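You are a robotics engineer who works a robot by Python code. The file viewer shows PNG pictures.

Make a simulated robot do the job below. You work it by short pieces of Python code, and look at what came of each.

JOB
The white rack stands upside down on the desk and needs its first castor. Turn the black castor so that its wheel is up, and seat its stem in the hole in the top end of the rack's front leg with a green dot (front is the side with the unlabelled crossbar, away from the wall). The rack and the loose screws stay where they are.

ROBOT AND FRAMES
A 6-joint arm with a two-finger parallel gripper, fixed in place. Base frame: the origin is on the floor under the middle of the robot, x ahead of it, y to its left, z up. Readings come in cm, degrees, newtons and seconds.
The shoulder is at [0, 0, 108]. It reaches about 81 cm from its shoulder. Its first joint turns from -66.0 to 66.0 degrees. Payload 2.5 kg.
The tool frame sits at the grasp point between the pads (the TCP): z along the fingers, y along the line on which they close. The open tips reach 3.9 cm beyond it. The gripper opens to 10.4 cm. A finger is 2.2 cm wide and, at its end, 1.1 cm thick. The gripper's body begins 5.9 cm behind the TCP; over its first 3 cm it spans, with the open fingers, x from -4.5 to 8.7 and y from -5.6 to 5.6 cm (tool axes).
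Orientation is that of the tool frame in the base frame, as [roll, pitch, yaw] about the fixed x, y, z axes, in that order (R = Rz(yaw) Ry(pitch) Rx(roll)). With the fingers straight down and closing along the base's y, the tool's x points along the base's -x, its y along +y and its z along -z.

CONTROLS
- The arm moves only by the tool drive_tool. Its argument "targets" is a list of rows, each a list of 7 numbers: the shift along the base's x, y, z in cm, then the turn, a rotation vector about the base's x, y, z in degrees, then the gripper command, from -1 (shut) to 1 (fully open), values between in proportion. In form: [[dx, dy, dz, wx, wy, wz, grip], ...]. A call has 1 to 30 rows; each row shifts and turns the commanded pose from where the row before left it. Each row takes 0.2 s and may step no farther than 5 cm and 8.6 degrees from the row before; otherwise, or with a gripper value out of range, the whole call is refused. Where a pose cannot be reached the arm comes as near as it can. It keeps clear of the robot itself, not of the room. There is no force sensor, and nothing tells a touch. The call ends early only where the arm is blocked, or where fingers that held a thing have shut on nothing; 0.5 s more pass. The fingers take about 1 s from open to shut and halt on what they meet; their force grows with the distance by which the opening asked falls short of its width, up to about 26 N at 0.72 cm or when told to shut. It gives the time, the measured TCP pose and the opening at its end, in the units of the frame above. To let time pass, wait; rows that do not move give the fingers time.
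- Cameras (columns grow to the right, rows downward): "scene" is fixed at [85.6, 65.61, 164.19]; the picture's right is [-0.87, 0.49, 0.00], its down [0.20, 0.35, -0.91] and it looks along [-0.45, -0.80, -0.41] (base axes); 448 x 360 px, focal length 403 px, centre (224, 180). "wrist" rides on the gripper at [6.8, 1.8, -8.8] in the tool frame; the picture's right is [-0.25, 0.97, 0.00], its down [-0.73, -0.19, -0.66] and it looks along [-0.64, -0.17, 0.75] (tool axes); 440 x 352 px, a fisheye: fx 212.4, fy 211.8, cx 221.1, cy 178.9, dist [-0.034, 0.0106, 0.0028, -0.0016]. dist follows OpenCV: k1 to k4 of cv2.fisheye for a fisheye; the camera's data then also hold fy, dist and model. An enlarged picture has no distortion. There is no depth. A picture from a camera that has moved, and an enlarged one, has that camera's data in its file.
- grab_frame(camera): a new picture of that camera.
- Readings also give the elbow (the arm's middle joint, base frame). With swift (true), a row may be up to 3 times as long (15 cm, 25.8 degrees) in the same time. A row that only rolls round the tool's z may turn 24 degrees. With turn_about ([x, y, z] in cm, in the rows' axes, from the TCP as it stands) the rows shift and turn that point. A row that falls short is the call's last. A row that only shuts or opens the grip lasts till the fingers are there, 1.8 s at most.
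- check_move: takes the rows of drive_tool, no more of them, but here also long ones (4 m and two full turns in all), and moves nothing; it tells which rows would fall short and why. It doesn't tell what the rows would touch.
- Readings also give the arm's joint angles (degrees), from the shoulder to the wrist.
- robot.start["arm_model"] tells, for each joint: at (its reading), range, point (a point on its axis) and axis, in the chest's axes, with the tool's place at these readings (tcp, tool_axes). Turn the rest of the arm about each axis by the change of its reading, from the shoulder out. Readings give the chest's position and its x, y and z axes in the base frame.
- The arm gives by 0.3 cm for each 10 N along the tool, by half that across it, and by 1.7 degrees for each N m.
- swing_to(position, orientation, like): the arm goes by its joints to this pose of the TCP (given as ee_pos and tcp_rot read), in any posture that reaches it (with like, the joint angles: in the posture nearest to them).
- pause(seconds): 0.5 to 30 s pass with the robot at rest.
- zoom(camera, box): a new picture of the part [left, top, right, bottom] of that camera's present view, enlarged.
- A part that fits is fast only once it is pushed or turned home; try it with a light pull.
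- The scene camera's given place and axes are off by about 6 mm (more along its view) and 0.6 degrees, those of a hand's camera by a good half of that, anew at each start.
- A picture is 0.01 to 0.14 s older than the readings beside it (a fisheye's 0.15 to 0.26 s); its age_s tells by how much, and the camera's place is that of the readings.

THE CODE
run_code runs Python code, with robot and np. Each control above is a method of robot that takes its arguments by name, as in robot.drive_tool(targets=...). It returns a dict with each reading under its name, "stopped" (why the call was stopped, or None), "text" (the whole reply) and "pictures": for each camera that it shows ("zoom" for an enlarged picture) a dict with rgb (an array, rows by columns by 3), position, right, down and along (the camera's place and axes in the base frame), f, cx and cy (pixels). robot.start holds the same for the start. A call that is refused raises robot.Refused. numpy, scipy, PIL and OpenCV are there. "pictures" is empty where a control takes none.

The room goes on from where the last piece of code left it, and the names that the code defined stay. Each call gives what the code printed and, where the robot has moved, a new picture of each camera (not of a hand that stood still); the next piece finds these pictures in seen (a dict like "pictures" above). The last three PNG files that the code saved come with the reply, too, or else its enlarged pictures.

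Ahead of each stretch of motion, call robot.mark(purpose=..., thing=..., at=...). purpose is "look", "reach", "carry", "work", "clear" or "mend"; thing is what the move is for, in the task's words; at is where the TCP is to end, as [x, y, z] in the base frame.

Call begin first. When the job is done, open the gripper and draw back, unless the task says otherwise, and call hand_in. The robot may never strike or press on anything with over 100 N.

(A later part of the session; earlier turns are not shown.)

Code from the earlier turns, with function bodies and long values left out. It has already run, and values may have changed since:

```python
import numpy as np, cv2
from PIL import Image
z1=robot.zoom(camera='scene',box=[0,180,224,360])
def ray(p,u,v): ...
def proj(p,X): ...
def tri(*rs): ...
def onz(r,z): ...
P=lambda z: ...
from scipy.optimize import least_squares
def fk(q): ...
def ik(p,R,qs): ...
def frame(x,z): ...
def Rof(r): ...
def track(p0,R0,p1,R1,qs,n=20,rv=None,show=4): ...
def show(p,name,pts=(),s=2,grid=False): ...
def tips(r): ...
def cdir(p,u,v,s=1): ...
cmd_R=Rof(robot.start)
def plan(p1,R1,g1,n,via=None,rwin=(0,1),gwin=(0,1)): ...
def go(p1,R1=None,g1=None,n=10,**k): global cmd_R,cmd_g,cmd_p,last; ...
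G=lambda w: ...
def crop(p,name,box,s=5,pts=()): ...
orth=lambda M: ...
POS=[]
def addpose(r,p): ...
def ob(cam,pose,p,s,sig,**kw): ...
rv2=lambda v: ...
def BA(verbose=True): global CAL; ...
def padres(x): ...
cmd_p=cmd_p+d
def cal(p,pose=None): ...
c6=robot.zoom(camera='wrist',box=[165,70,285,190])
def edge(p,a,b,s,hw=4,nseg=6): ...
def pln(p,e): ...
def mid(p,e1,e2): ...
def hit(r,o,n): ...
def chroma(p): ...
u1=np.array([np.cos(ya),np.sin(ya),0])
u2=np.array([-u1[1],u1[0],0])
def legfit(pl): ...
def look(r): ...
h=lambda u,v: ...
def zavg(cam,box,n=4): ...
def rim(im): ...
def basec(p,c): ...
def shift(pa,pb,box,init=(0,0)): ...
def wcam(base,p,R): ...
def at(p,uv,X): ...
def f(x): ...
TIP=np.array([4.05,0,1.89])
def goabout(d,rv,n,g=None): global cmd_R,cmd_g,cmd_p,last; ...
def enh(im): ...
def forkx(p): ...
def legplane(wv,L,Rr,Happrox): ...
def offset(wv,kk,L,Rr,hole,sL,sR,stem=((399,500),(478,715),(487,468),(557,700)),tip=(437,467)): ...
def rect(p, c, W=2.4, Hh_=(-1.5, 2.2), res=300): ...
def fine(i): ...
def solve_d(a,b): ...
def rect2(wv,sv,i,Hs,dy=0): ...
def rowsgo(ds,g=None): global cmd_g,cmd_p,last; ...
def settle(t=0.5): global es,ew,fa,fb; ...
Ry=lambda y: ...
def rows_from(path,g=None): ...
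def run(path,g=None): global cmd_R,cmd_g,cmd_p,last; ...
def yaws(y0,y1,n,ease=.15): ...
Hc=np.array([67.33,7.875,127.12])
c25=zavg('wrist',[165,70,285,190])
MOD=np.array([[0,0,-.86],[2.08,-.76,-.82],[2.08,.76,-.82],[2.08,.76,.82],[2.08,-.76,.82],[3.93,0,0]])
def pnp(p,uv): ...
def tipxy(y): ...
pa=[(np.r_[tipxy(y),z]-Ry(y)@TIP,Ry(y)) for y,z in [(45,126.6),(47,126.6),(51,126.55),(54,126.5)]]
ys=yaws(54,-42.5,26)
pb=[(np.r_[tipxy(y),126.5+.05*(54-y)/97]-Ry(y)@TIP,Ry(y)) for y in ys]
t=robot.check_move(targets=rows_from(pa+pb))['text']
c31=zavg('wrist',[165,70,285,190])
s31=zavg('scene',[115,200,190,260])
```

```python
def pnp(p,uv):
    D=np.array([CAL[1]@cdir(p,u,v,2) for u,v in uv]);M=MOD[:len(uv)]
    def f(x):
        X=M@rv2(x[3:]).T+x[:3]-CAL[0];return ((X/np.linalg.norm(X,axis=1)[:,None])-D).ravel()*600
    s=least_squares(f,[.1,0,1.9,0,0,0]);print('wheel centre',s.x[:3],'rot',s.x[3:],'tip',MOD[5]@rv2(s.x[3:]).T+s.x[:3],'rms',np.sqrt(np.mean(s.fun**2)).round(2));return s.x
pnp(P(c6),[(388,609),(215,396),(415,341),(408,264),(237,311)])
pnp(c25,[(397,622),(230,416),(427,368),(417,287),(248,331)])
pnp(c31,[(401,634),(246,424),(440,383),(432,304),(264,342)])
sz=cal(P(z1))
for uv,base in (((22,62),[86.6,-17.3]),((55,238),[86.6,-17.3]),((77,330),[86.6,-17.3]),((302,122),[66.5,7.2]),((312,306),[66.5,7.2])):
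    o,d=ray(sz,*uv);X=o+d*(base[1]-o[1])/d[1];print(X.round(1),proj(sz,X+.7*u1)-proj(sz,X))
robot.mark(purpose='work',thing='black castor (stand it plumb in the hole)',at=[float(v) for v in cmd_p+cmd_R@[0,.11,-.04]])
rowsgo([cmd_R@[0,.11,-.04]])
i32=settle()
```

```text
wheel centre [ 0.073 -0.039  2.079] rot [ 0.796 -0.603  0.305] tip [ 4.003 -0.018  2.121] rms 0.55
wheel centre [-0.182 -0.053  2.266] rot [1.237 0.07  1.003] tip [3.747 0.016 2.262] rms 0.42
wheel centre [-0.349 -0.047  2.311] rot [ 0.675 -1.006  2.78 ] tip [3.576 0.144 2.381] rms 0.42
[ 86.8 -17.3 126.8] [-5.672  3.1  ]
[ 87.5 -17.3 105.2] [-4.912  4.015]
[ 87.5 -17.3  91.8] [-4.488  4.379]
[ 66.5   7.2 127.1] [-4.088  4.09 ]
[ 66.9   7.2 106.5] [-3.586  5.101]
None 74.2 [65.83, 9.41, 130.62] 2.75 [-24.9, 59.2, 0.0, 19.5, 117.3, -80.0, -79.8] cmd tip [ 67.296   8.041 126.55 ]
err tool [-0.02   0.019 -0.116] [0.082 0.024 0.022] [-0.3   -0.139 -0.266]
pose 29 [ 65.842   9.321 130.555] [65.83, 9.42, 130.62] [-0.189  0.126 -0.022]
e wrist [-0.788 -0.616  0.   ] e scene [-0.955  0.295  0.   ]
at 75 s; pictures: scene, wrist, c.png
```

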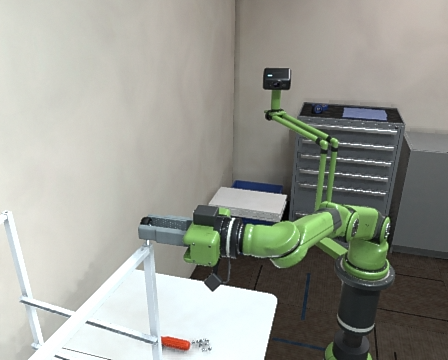

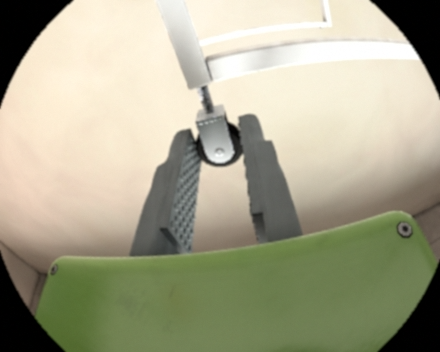

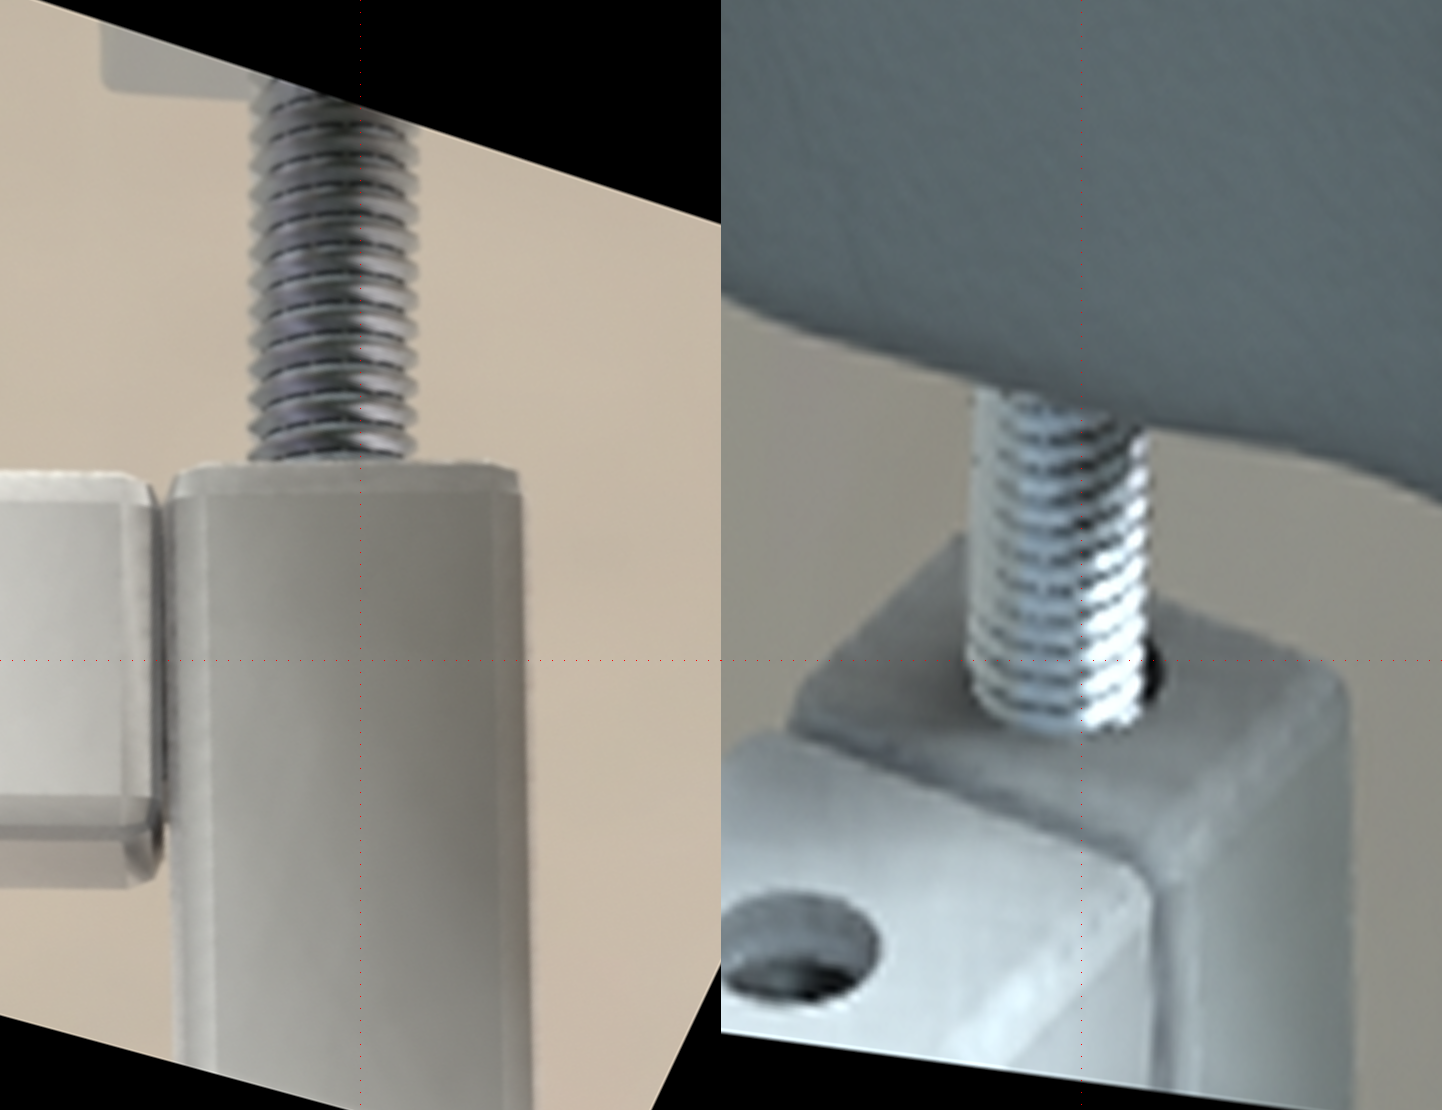

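```python
TT=np.array([3.66,0,2.15])
Rn=cmd_R@rv2([0,.7,0]);pn=cmd_p+cmd_R@TT+cmd_R@[0,.09,-.02]-Rn@TT
run([(pn,Rn)]);i33=settle()
```

```text
None 75.2 [65.88, 9.43, 130.64] 2.75 [-24.8, 59.8, 0.0, 17.7, 118.3, -80.1, -80.9] cmd tip [ 67.338   8.124 126.553]
err tool [-0.013 -0.022 -0.117] [ 0.031 -0.116  0.078] [-0.3   -0.409 -0.074]
pose 30 [ 65.978   9.445 130.543] [65.88, 9.44, 130.64] [-0.003  0.121  0.1  ]
e wrist [-0.786 -0.619  0.   ] e scene [-0.955  0.295  0.   ]
at 76 s; pictures: scene, wrist, c.png
```

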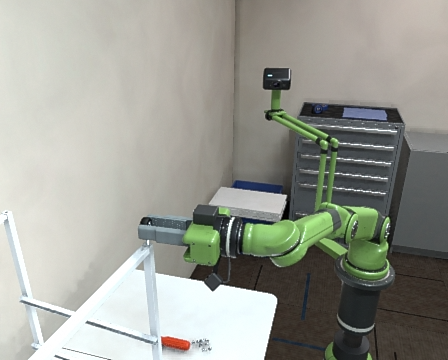

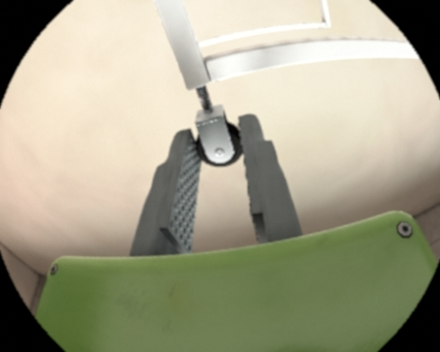

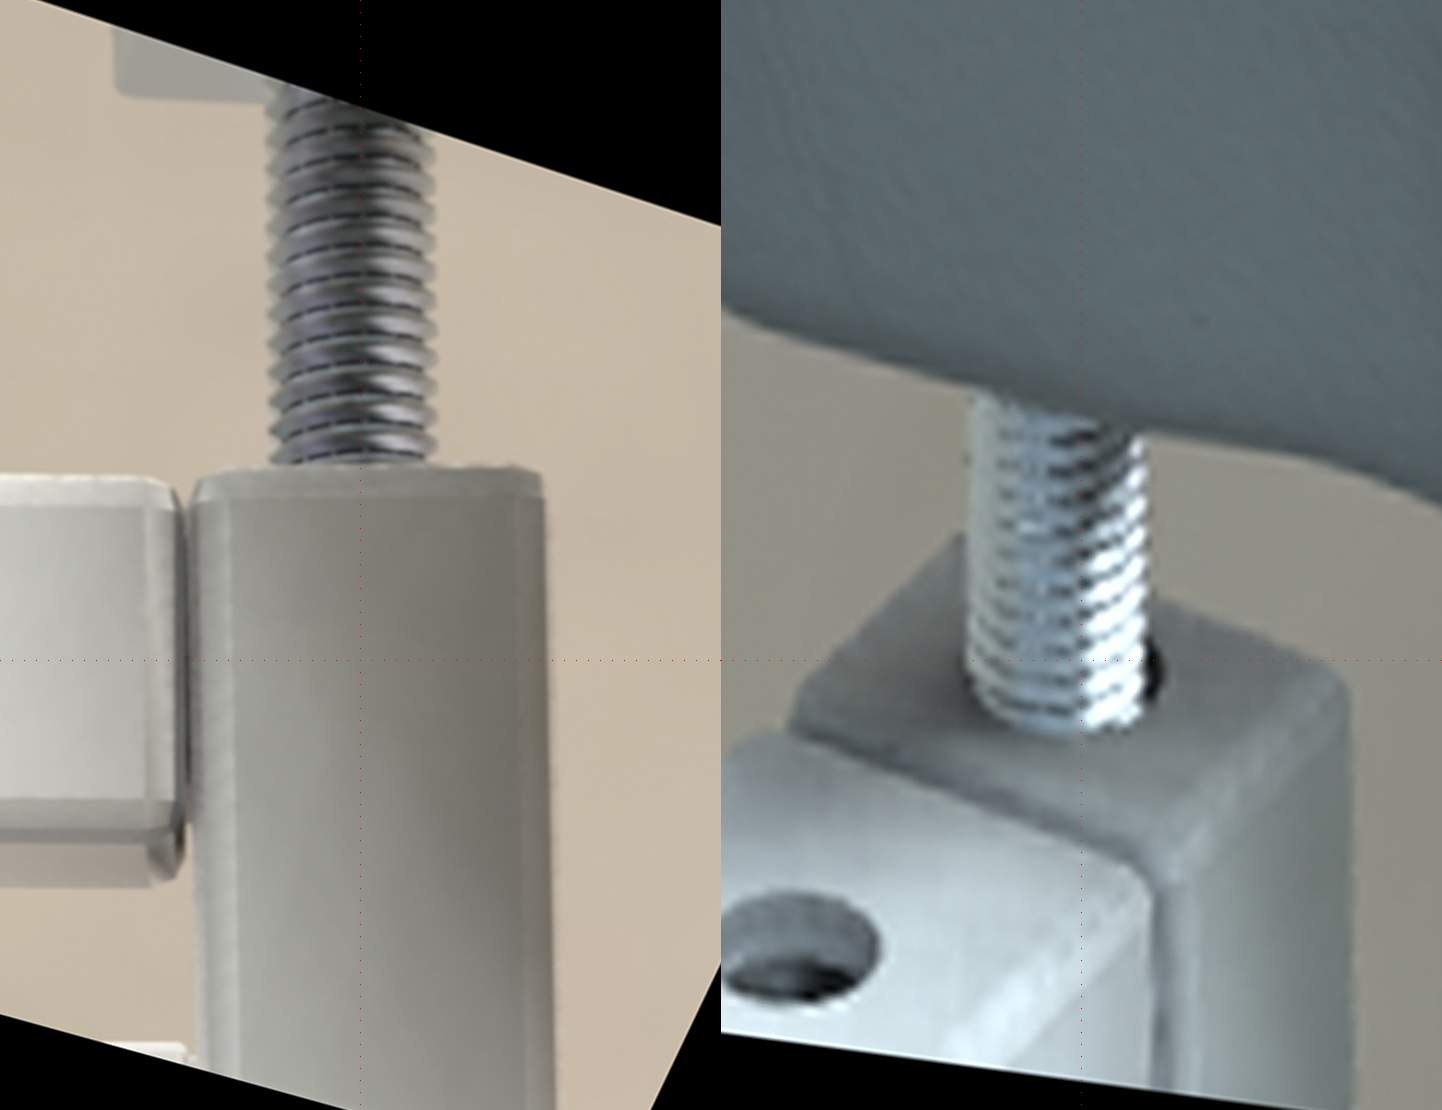

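```python
robot.mark(purpose='work',thing='black castor (ease the grip to take it anew)',at=[float(v) for v in cmd_p+[0,0,.1]])
rowsgo([[0,0,.1]],g=G(2.3));i34=settle()
```

```text
None 76.4 [66.04, 9.32, 130.59] 2.75 [-24.8, 62.1, 0.0, 12.4, 120.2, -80.8, -84.3] cmd tip [ 67.338   8.124 126.653]
err tool [0.135 0.005 0.077] [ 0.17  -0.096  0.104] [ 0.002 -0.062 -0.288]
pose 31 [ 65.942   9.354 130.663] [66.04, 9.32, 130.59] [-0.032  0.136  0.107]
e wrist [-0.787 -0.617  0.   ] e scene [-0.955  0.295  0.   ]
at 77 s; pictures: scene, wrist, c.png
```

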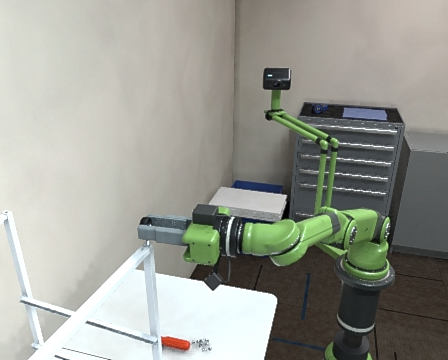

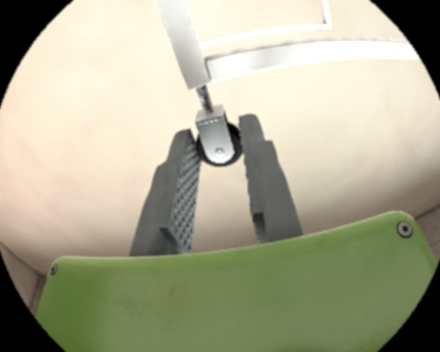

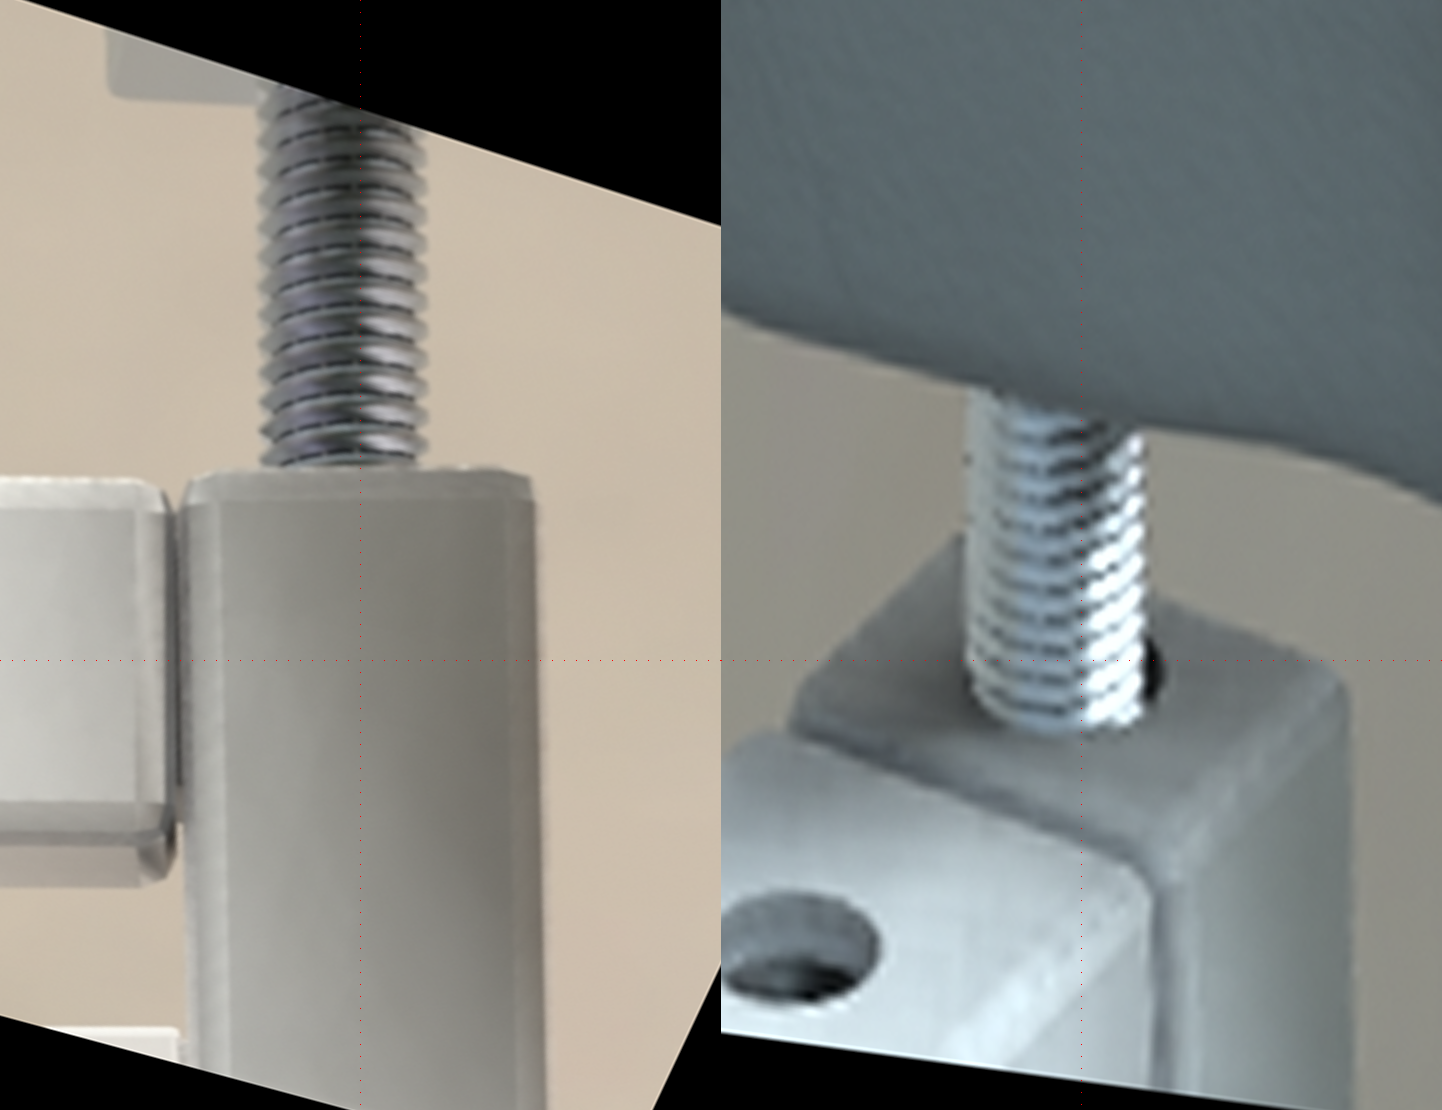

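```python
last=robot.drive_tool(targets=[[0,0,0,0,0,0,G(2.63)],[0,0,0,0,0,0,G(2.96)]]);cmd_g=G(2.96);print(last['text'])
i35=settle(0.8)
c35=zavg('wrist',[165,70,285,190]);show(c35,'a.png')
s35=zavg('scene',[115,200,190,260]);show(s35,'b.png',s=2)
```

```text
time: 77.9
ee_pos: [66.05, 9.18, 130.68]
tcp_rot: [-169.1, 89.2, 148.6]
width: 2.96
joint angles: [-24.8, 60.7, 0.0, 15.6, 119.4, -80.4, -82.4]
elbow: [27.11, 12.72, 121.67]
joints allow a turn about the tool's z of: [260.0, -90.0]
chest position: [0.01, -0.08, 107.94]
chest axes: [[1.0, 0.0, 0.0], [0.0, 1.0, 0.0], [0.0, 0.0, 1.0]]
pose 32 [ 65.908   9.251 130.465] [66.03, 9.16, 130.71] [-0.022 -0.054 -0.003]
e wrist [-0.787 -0.617  0.   ] e scene [-0.955  0.295  0.   ]
at 79 s; pictures: scene, wrist, c.png, a.png, b.png
```

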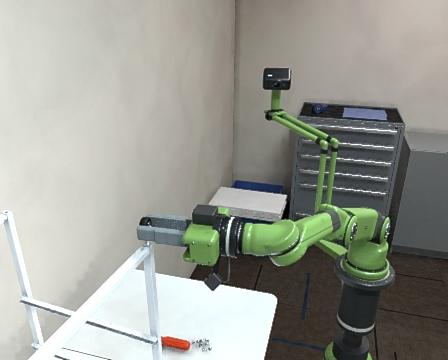

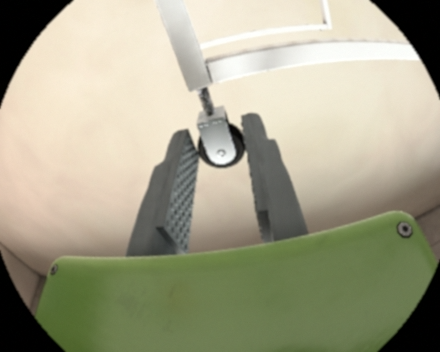

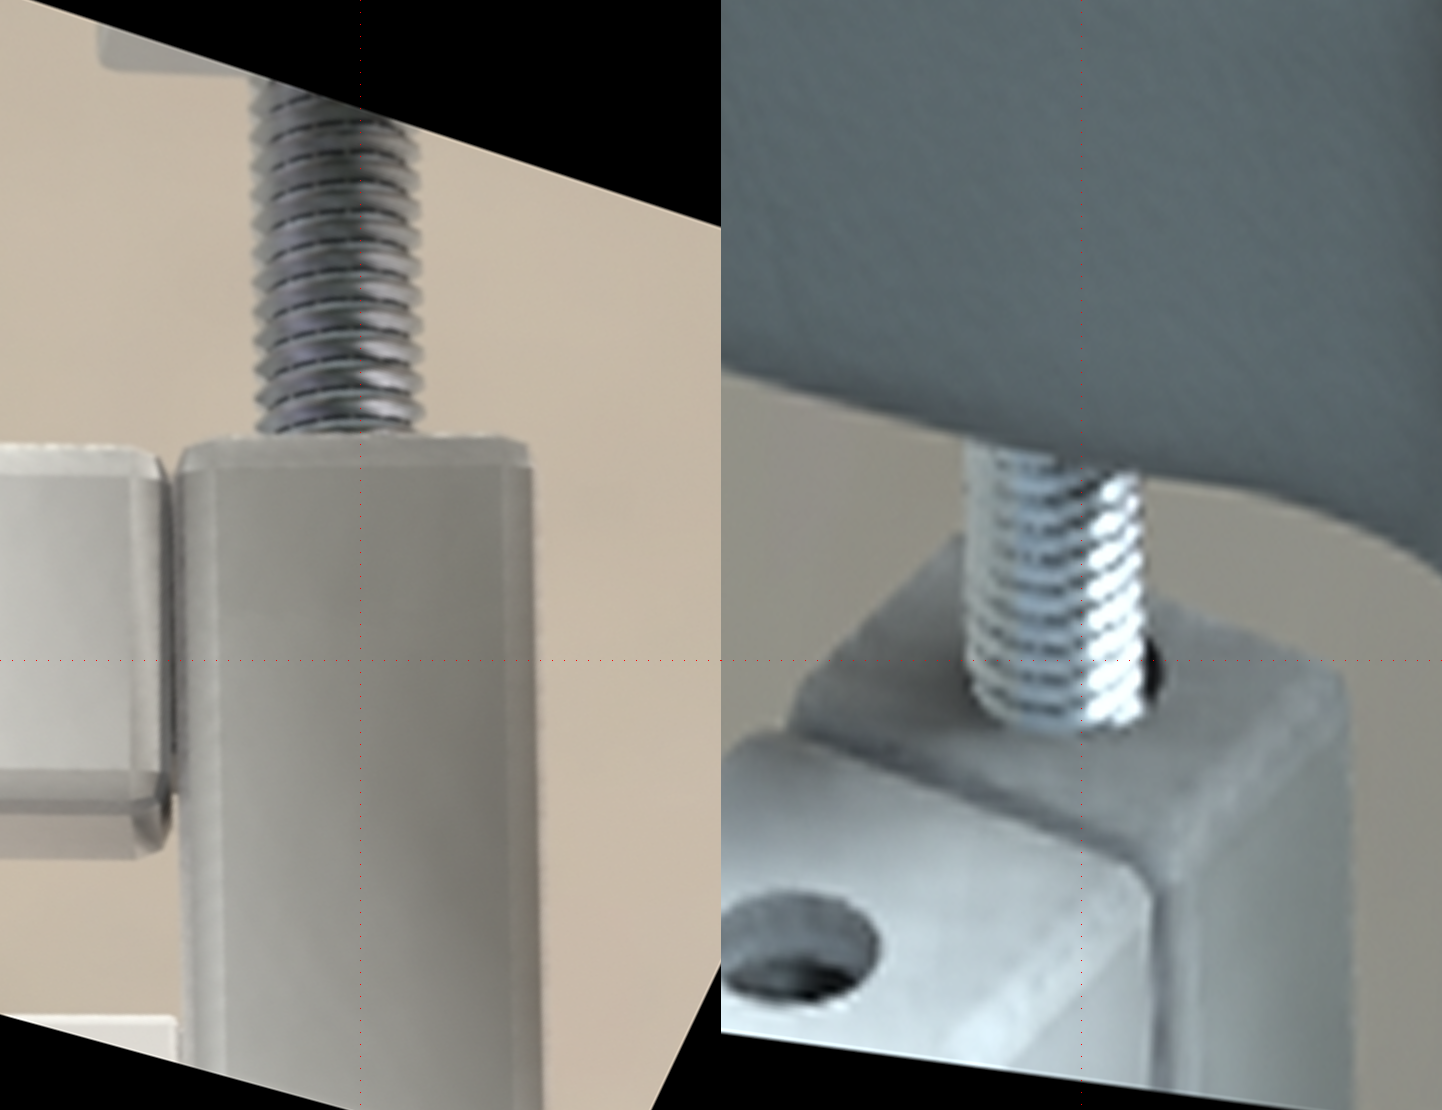

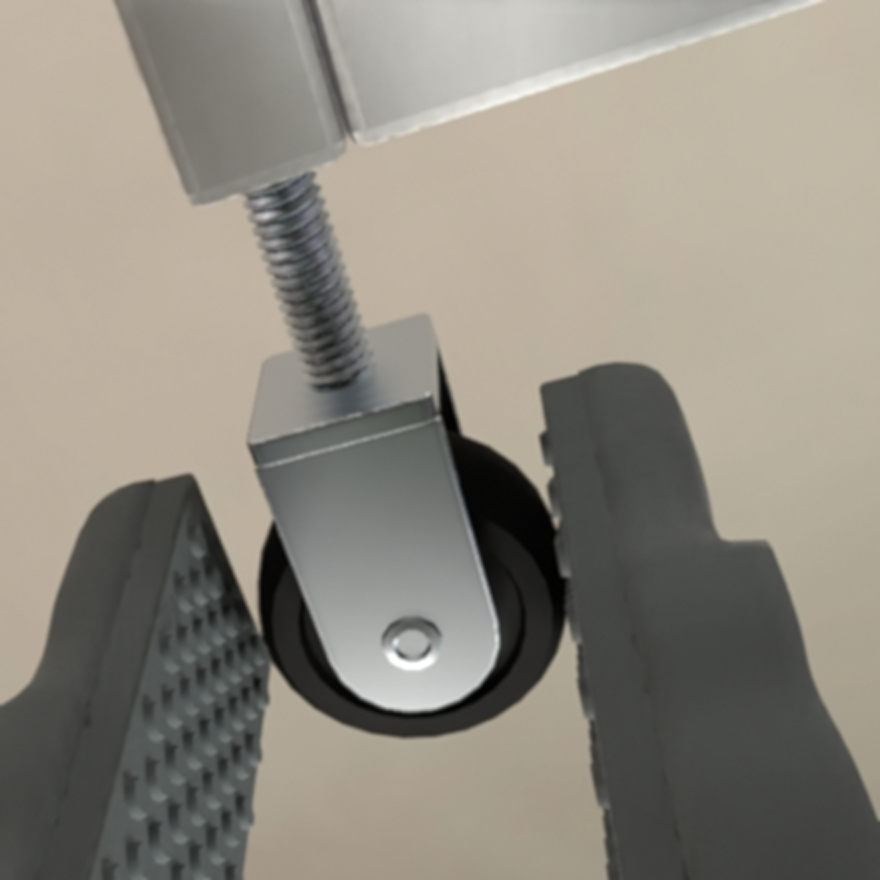

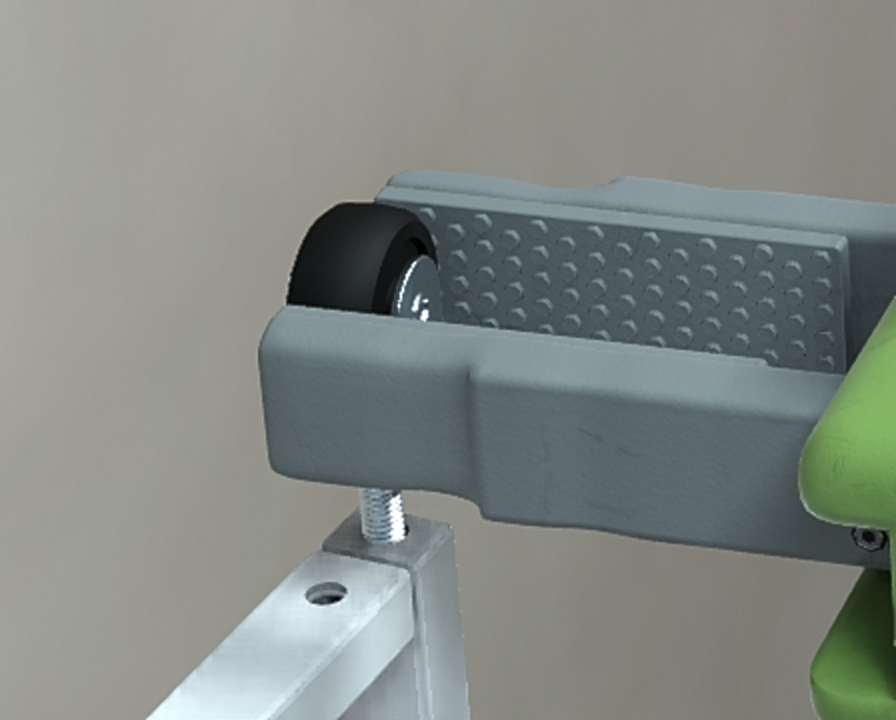

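```python
last=robot.drive_tool(targets=[[0,0,0,0,0,0,G(3.35)]]);cmd_g=G(3.35);print(last['text'])
i36=settle(0.5)
c36=zavg('wrist',[165,70,285,190]);show(c36,'a.png')
s36=zavg('scene',[115,200,190,260]);print(shift(s35,s36,(140,98,185,140)))
```

```text
time: 79.3
ee_pos: [66.03, 9.16, 130.71]
tcp_rot: [-171.0, 89.3, 146.7]
width: 3.36
joint angles: [-24.8, 60.7, 0.0, 15.6, 119.4, -80.4, -82.3]
elbow: [27.11, 12.72, 121.67]
joints allow a turn about the tool's z of: [260.0, -90.0]
chest position: [0.01, -0.08, 107.94]
chest axes: [[1.0, 0.0, 0.0], [0.0, 1.0, 0.0], [0.0, 0.0, 1.0]]
pose 33 [ 65.908   9.251 130.465] [66.03, 9.16, 130.71] [-0.023 -0.054 -0.103]
e wrist [-0.787 -0.617  0.   ] e scene [-0.955  0.295  0.   ]
(array([-0.014,  0.01 ], dtype=float32), 1.0)
at 80 s; pictures: scene, wrist, c.png, a.png
```

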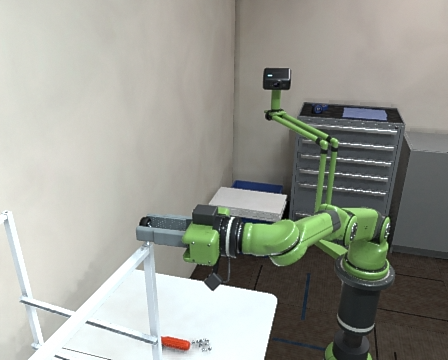

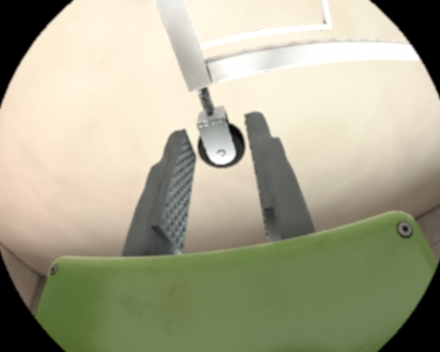

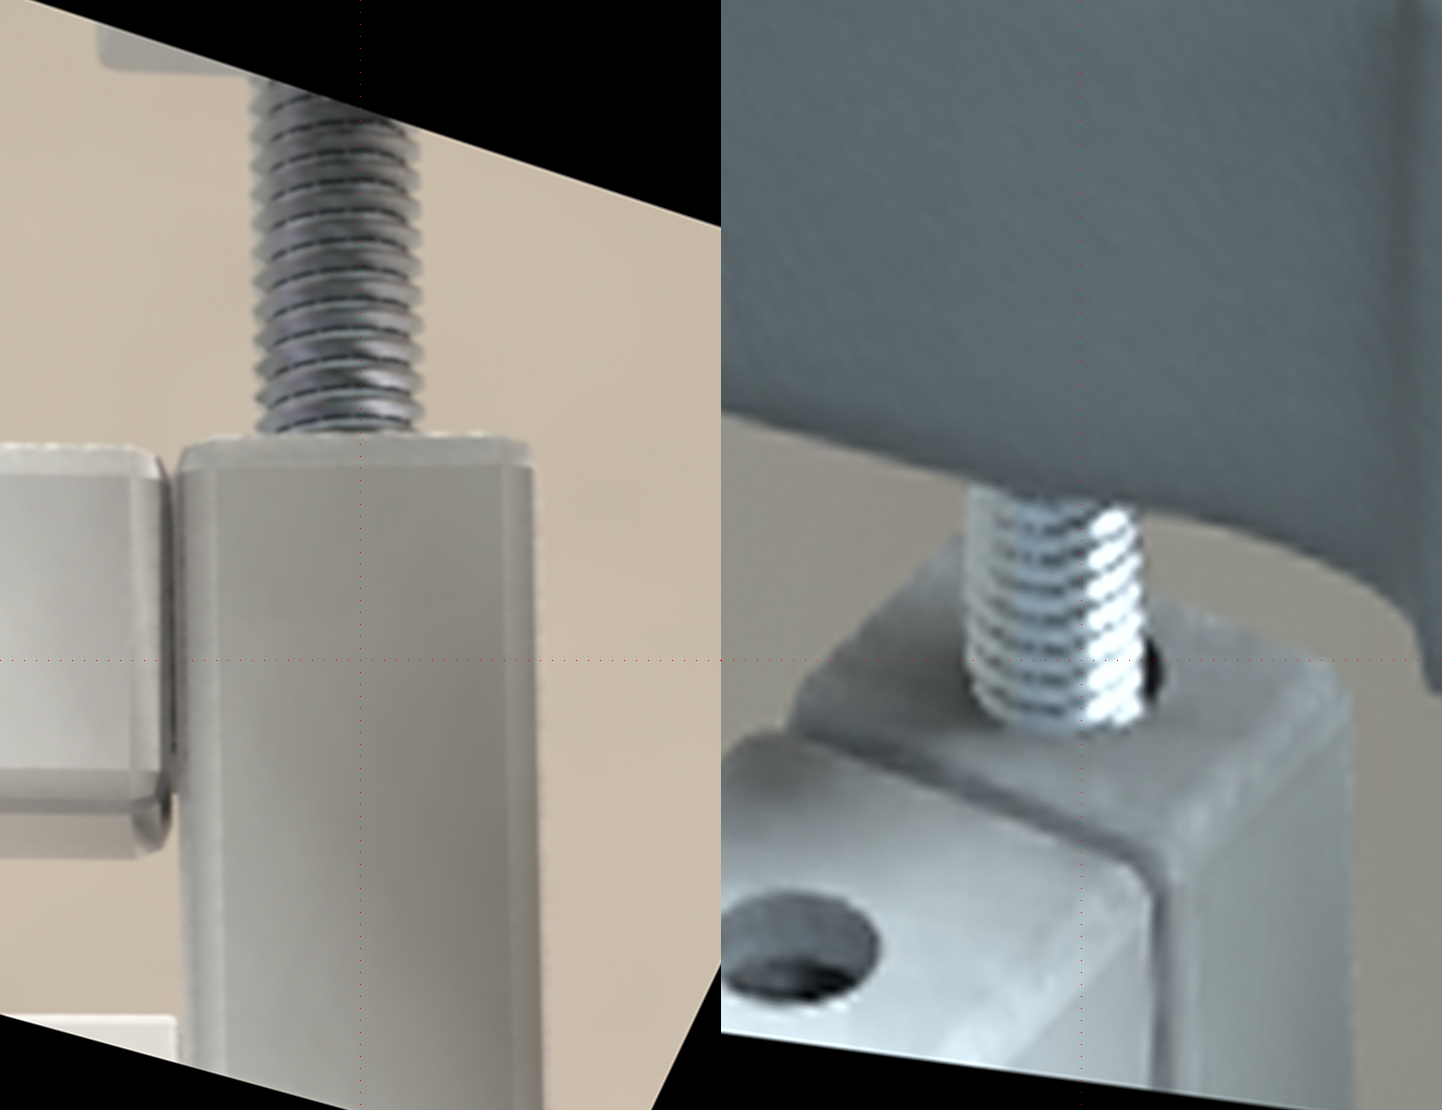

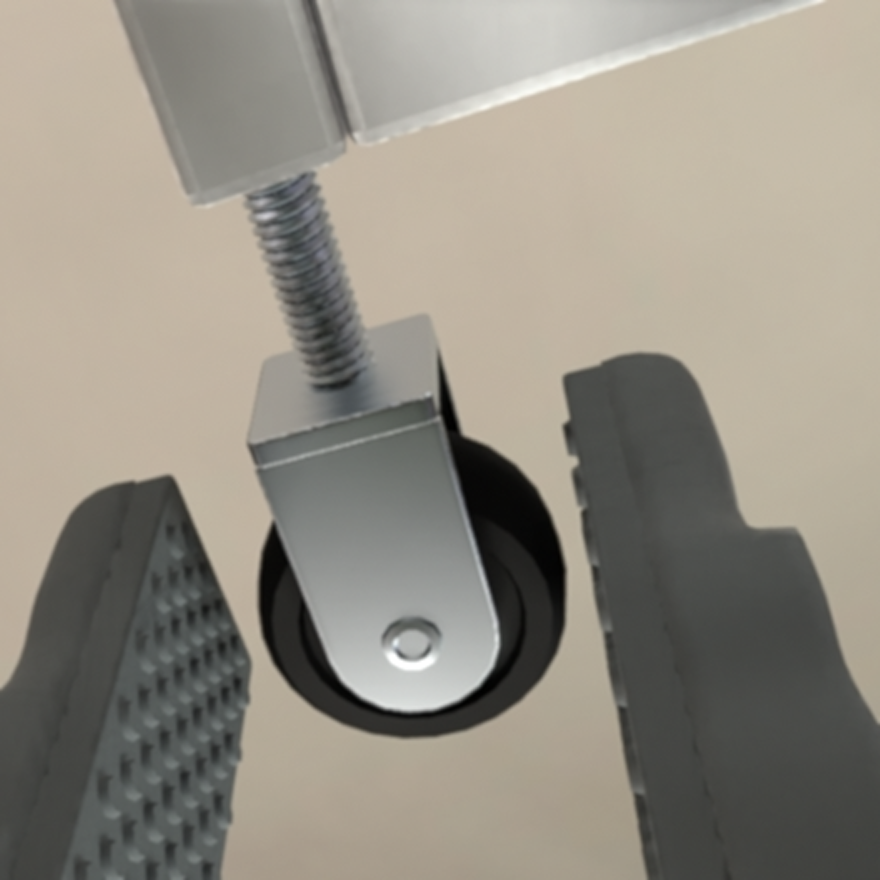

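```python
def pose_at(c,y,zt,z): 
    R=Ry(y);return (np.r_[c[:2],z]-zt*R[:,2],R)
cA=np.array([67.58,8.0]);cB=np.array([67.62,7.98])
ys=yaws(-42.5,47.5,18);path=[(cmd_p,cmd_R)]
for y in ys:
    s=(y+42.5)/90;path.append(pose_at(cA+(cB-cA)*s,y,2.15-.9*min(1,s*1.2),130.7+.23*s))
robot.mark(purpose='reach',thing='black castor',at=[float(v) for v in path[-1][0]])
run(path,g=[G(4.6)]*(len(path)-3)+[G(4.0),G(3.4),G(2.8)])
Hc=np.array([67.41,7.945,127.12])
def view():
    r=robot.pause(seconds=.5);c=zavg('wrist',[165,70,285,190],3);i=addpose(r,c);s=zavg('scene',[115,200,190,260],3)
    show(c,'a.png');show(s,'b.png');return cal(c,i),cal(s),i
c37,s37,i37=view()
```

```text
None 84.7 [66.79, 7.09, 130.68] 2.78 [9.0, 48.1, 0.0, 42.2, -71.3, -66.3, 107.6] cmd tip [ 68.052   8.452 126.88 ]
err tool [0.25  0.011 0.033] [ 0.291 -0.121 -0.046] [ 0.1   -0.296  0.046]
pose 34 [ 66.7     6.975 130.608] [66.78, 7.11, 130.7] [-0.183 -0.045 -0.089]
at 85 s; pictures: scene, wrist, a.png, b.png
```

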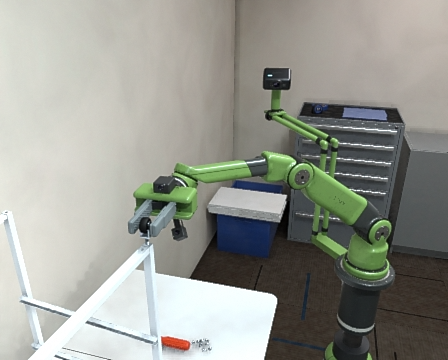

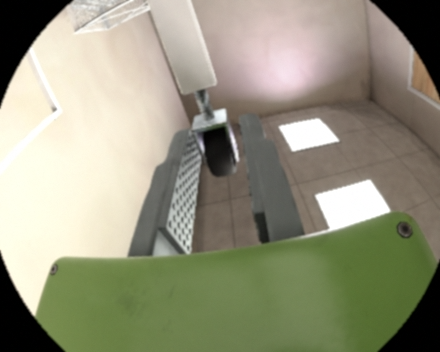

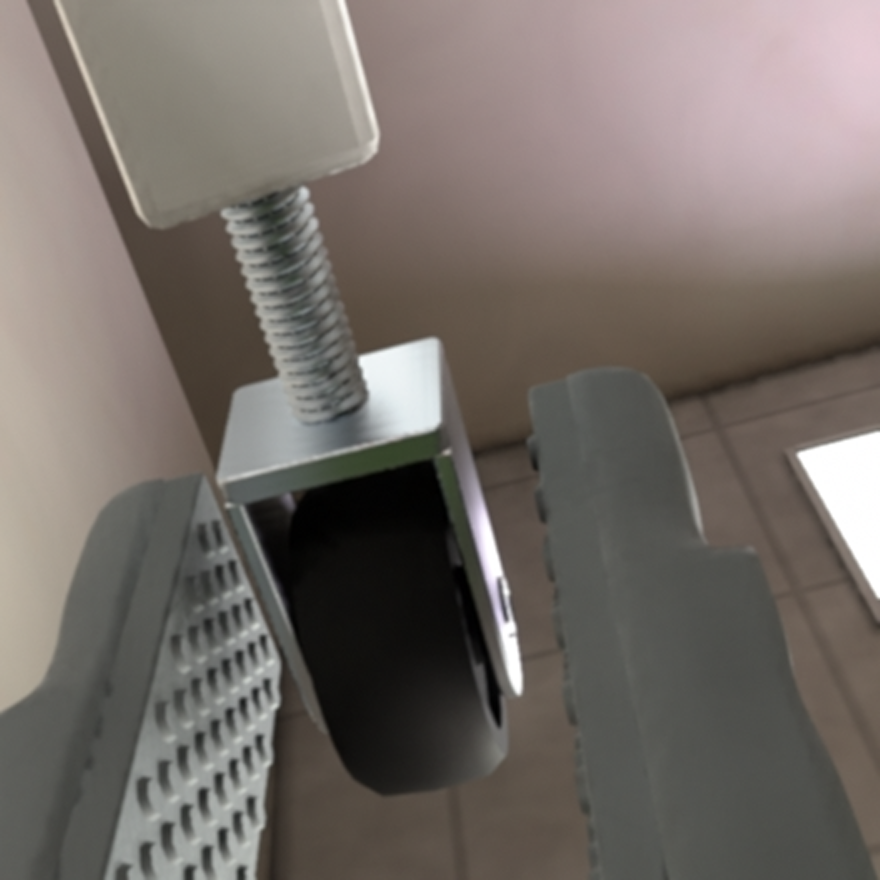

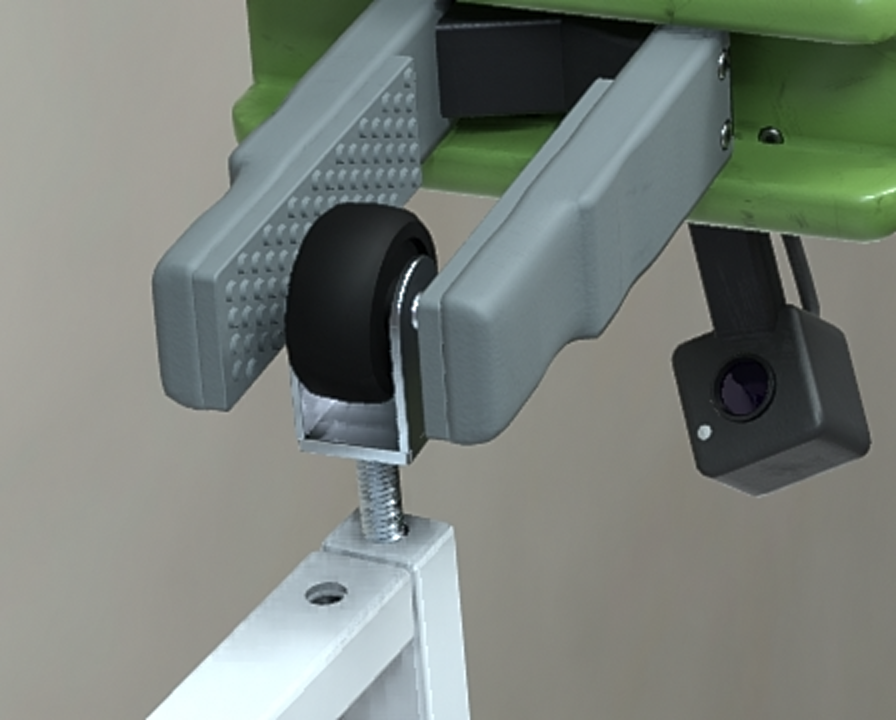

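```python
def basefit(p,uv,side):
    a,b=(.82,.76) if side else (.76,.82);M=np.array([[0,-a,-b],[0,a,-b],[0,a,b],[0,-a,b]])
    D=np.array([CAL[1]@cdir(p,u,v,2) for u,v in uv])
    def f(x):
        X=M@rv2([x[3],0,0]).T+x[:3]-CAL[0];return ((X/np.linalg.norm(X,axis=1)[:,None])-D).ravel()*600
    s=least_squares(f,[2,0,1.5,0]);print('base',s.x,np.sqrt(np.mean(s.fun**2)).round(2));return s.x
basefit(P(c6),[(215,396),(415,341),(408,264),(237,311)],0)
b=basefit(c37,[(217,481),(444,429),(438,336),(235,389)],1)
```

```text
base [ 2.114 -0.045  2.216  0.811] 0.51
base [1.905 0.054 1.148 0.082] 0.53
at 85 s; pictures: none, as the robot has not moved
```

```python
AX=np.array([-.2,0,1.15])
Rn=rv2(1.4*u2)@cmd_R;pn=cmd_p+cmd_R@(AX+[0,.06,0])-Rn@AX
run([(pn,Rn)]*4,g=[G(2.3),G(1.95),G(1.6),-1])
c38,s38,i38=view()
def fine(i,tt=(3.8,0,1.15)):
    wv=cal(zavg('wrist',[172,62,240,130],4),i);sv=cal(zavg('scene',[135,227,165,251],4))
    p,R=POS[i];T=p+R@np.array(tt)
    a,xs,zs,ew=rect(wv,T);b,_,_,es=rect(sv,Hc.copy())
    for im in (a,b):
        im[::12,360]=(255,0,0);im[660,::12]=(255,0,0)
    Image.fromarray(np.hstack([a,b])[:900]).save('c.png');print('e wrist',ew,'e scene',es)
    return a,b,ew,es
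fa,fb,ew,es=fine(i38)
```

```text
None 86.7 [66.73, 7.02, 130.89] 1.74 [9.0, 48.1, 0.0, 40.7, -74.2, -66.3, 110.5] cmd tip [ 67.929   8.425 126.863]
err tool [ 0.069 -0.053 -0.053] [ 0.194 -0.134 -0.085] [ 0.1   -0.103  0.015]
pose 35 [ 66.825   7.045 130.645] [66.73, 7.02, 130.89] [-0.07  -0.098 -0.052]
e wrist [ 0.605 -0.796  0.   ] e scene [-0.956  0.294  0.   ]
at 87 s; pictures: scene, wrist, a.png, b.png, c.png
```

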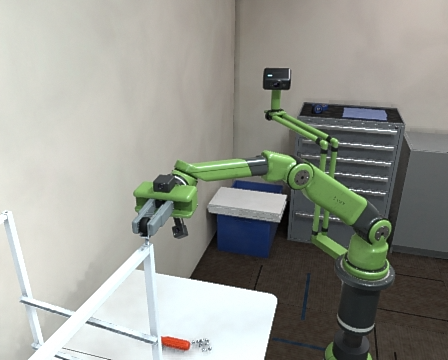

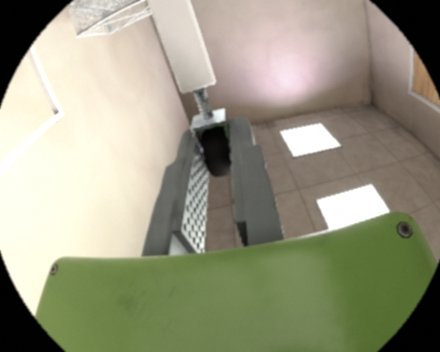

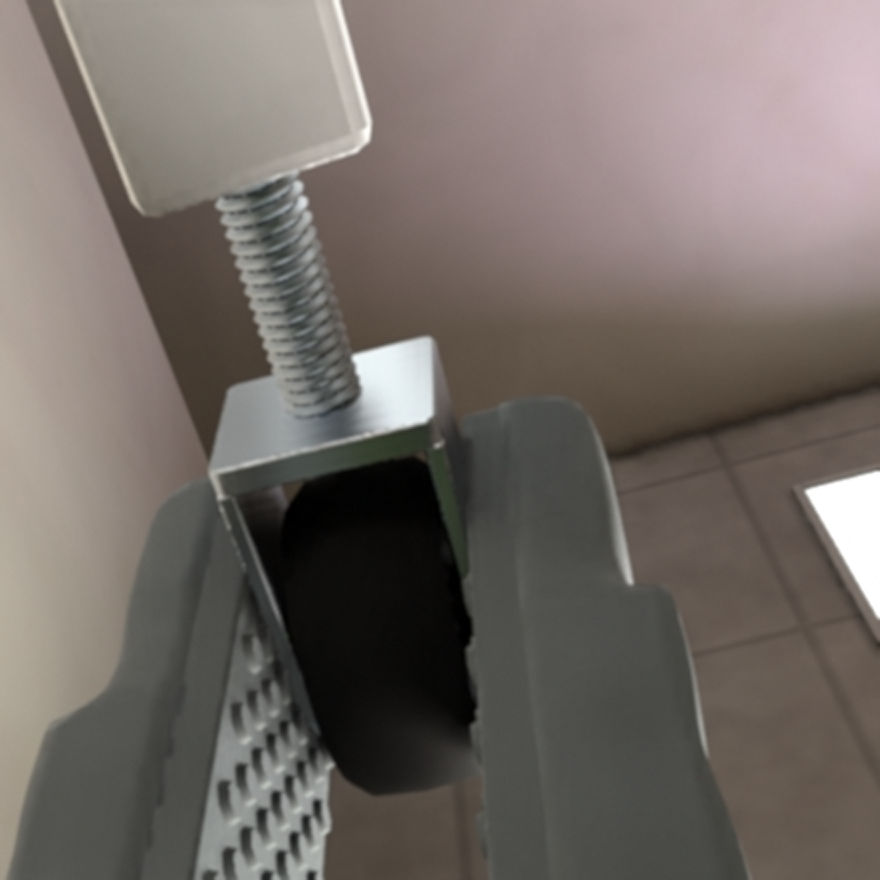

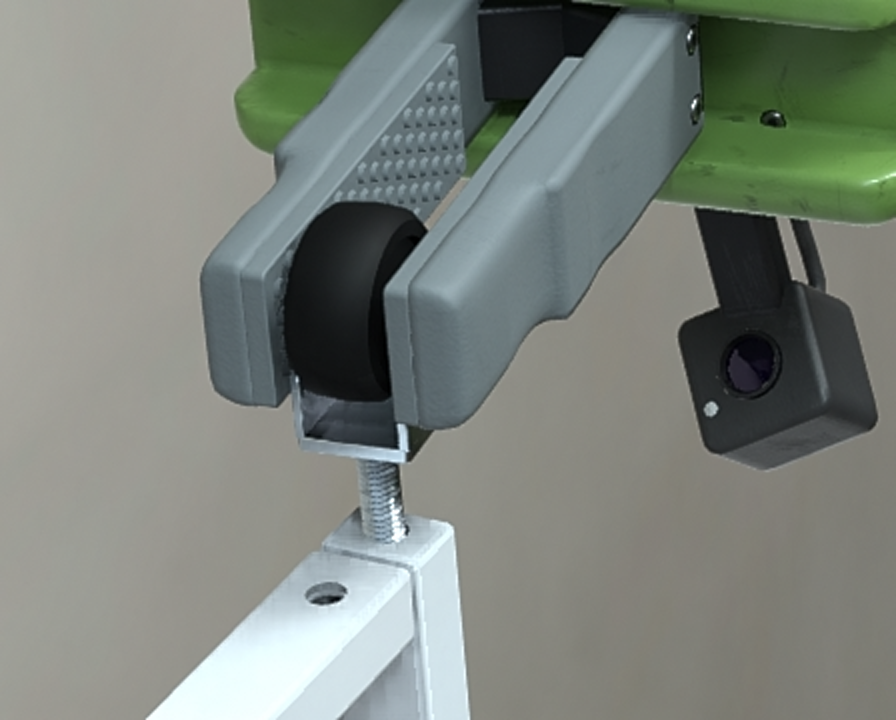

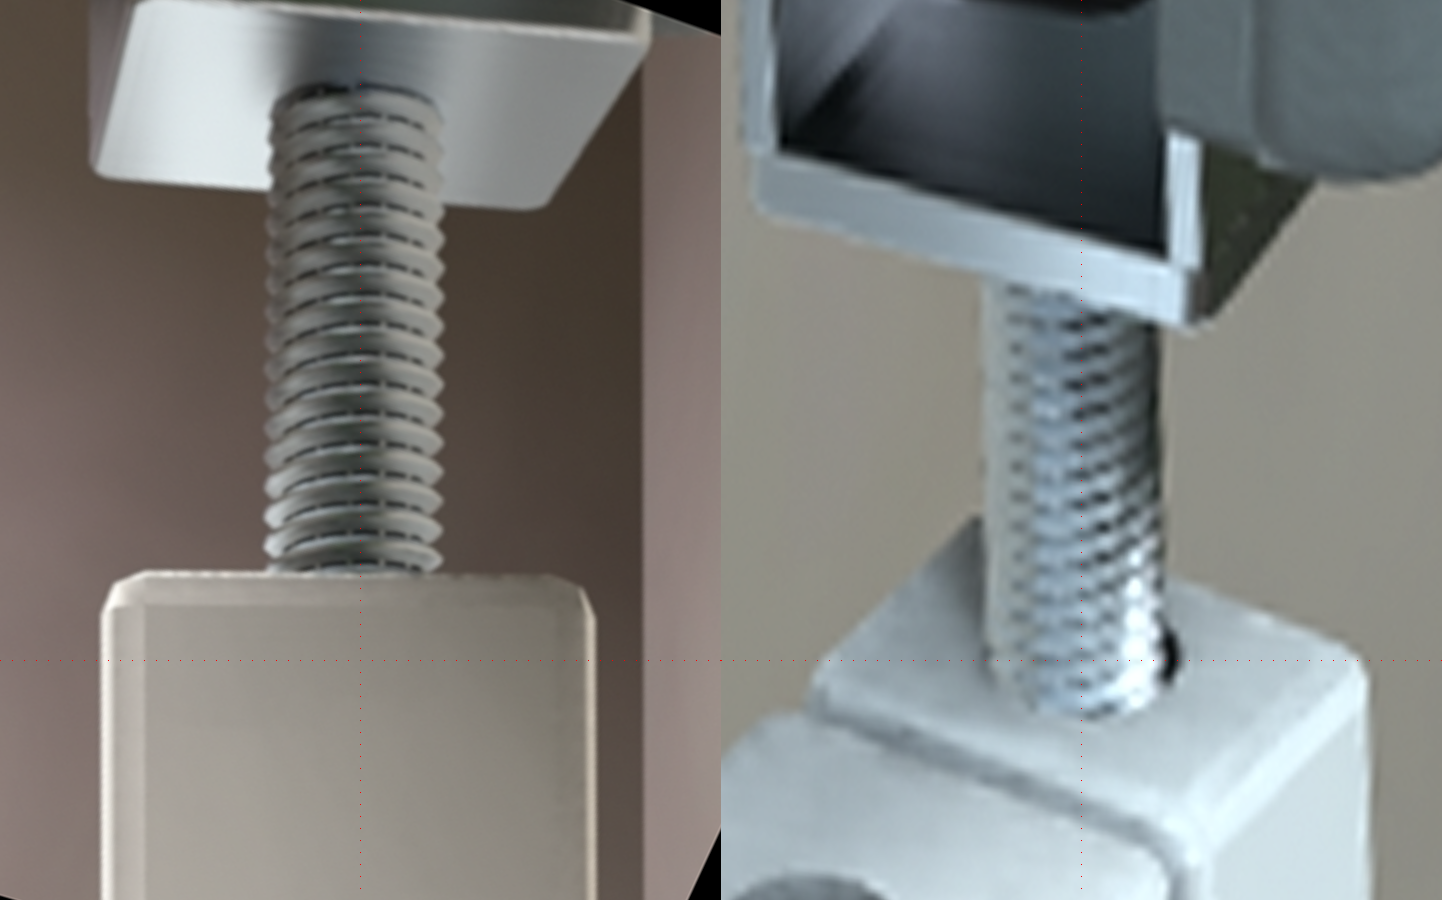

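```python
TT=np.array([3.8,0,1.15]);T0=cmd_p+cmd_R@TT;print(T0)
path=[]
for s,dz in ((0,-.15),(.1,-.15),(.3,-.15),(.55,-.15),(.8,-.15),(.95,-.15),(1,-.15)):
    R=rv2(1.4*(1-s)*u2)@Ry(47.5);path.append((T0-.95*s*u1+[0,0,dz]-R@TT,R))
robot.mark(purpose='mend',thing='white rack (side frame back upright)',at=[float(v) for v in path[-1][0]])
run(path);Hc=Hc-.92*u1
c39,s39,i39=view();fa,fb,ew,es=fine(i39)
```

```text
[ 67.434   7.884 127.131]
None 89.1 [65.89, 6.51, 130.69] 1.74 [9.8, 45.5, 0.0, 47.2, -69.3, -67.2, 104.7] cmd tip [ 67.209   7.815 126.731]
err tool [0.091 0.091 0.037] [ 0.046 -0.05  -0.091] [ 0.2   -0.579 -0.156]
pose 36 [ 65.847   6.405 130.762] [65.89, 6.51, 130.69] [-0.18  -0.01   0.124]
e wrist [ 0.603 -0.797  0.   ] e scene [-0.953  0.302  0.   ]
at 90 s; pictures: scene, wrist, a.png, b.png, c.png
```

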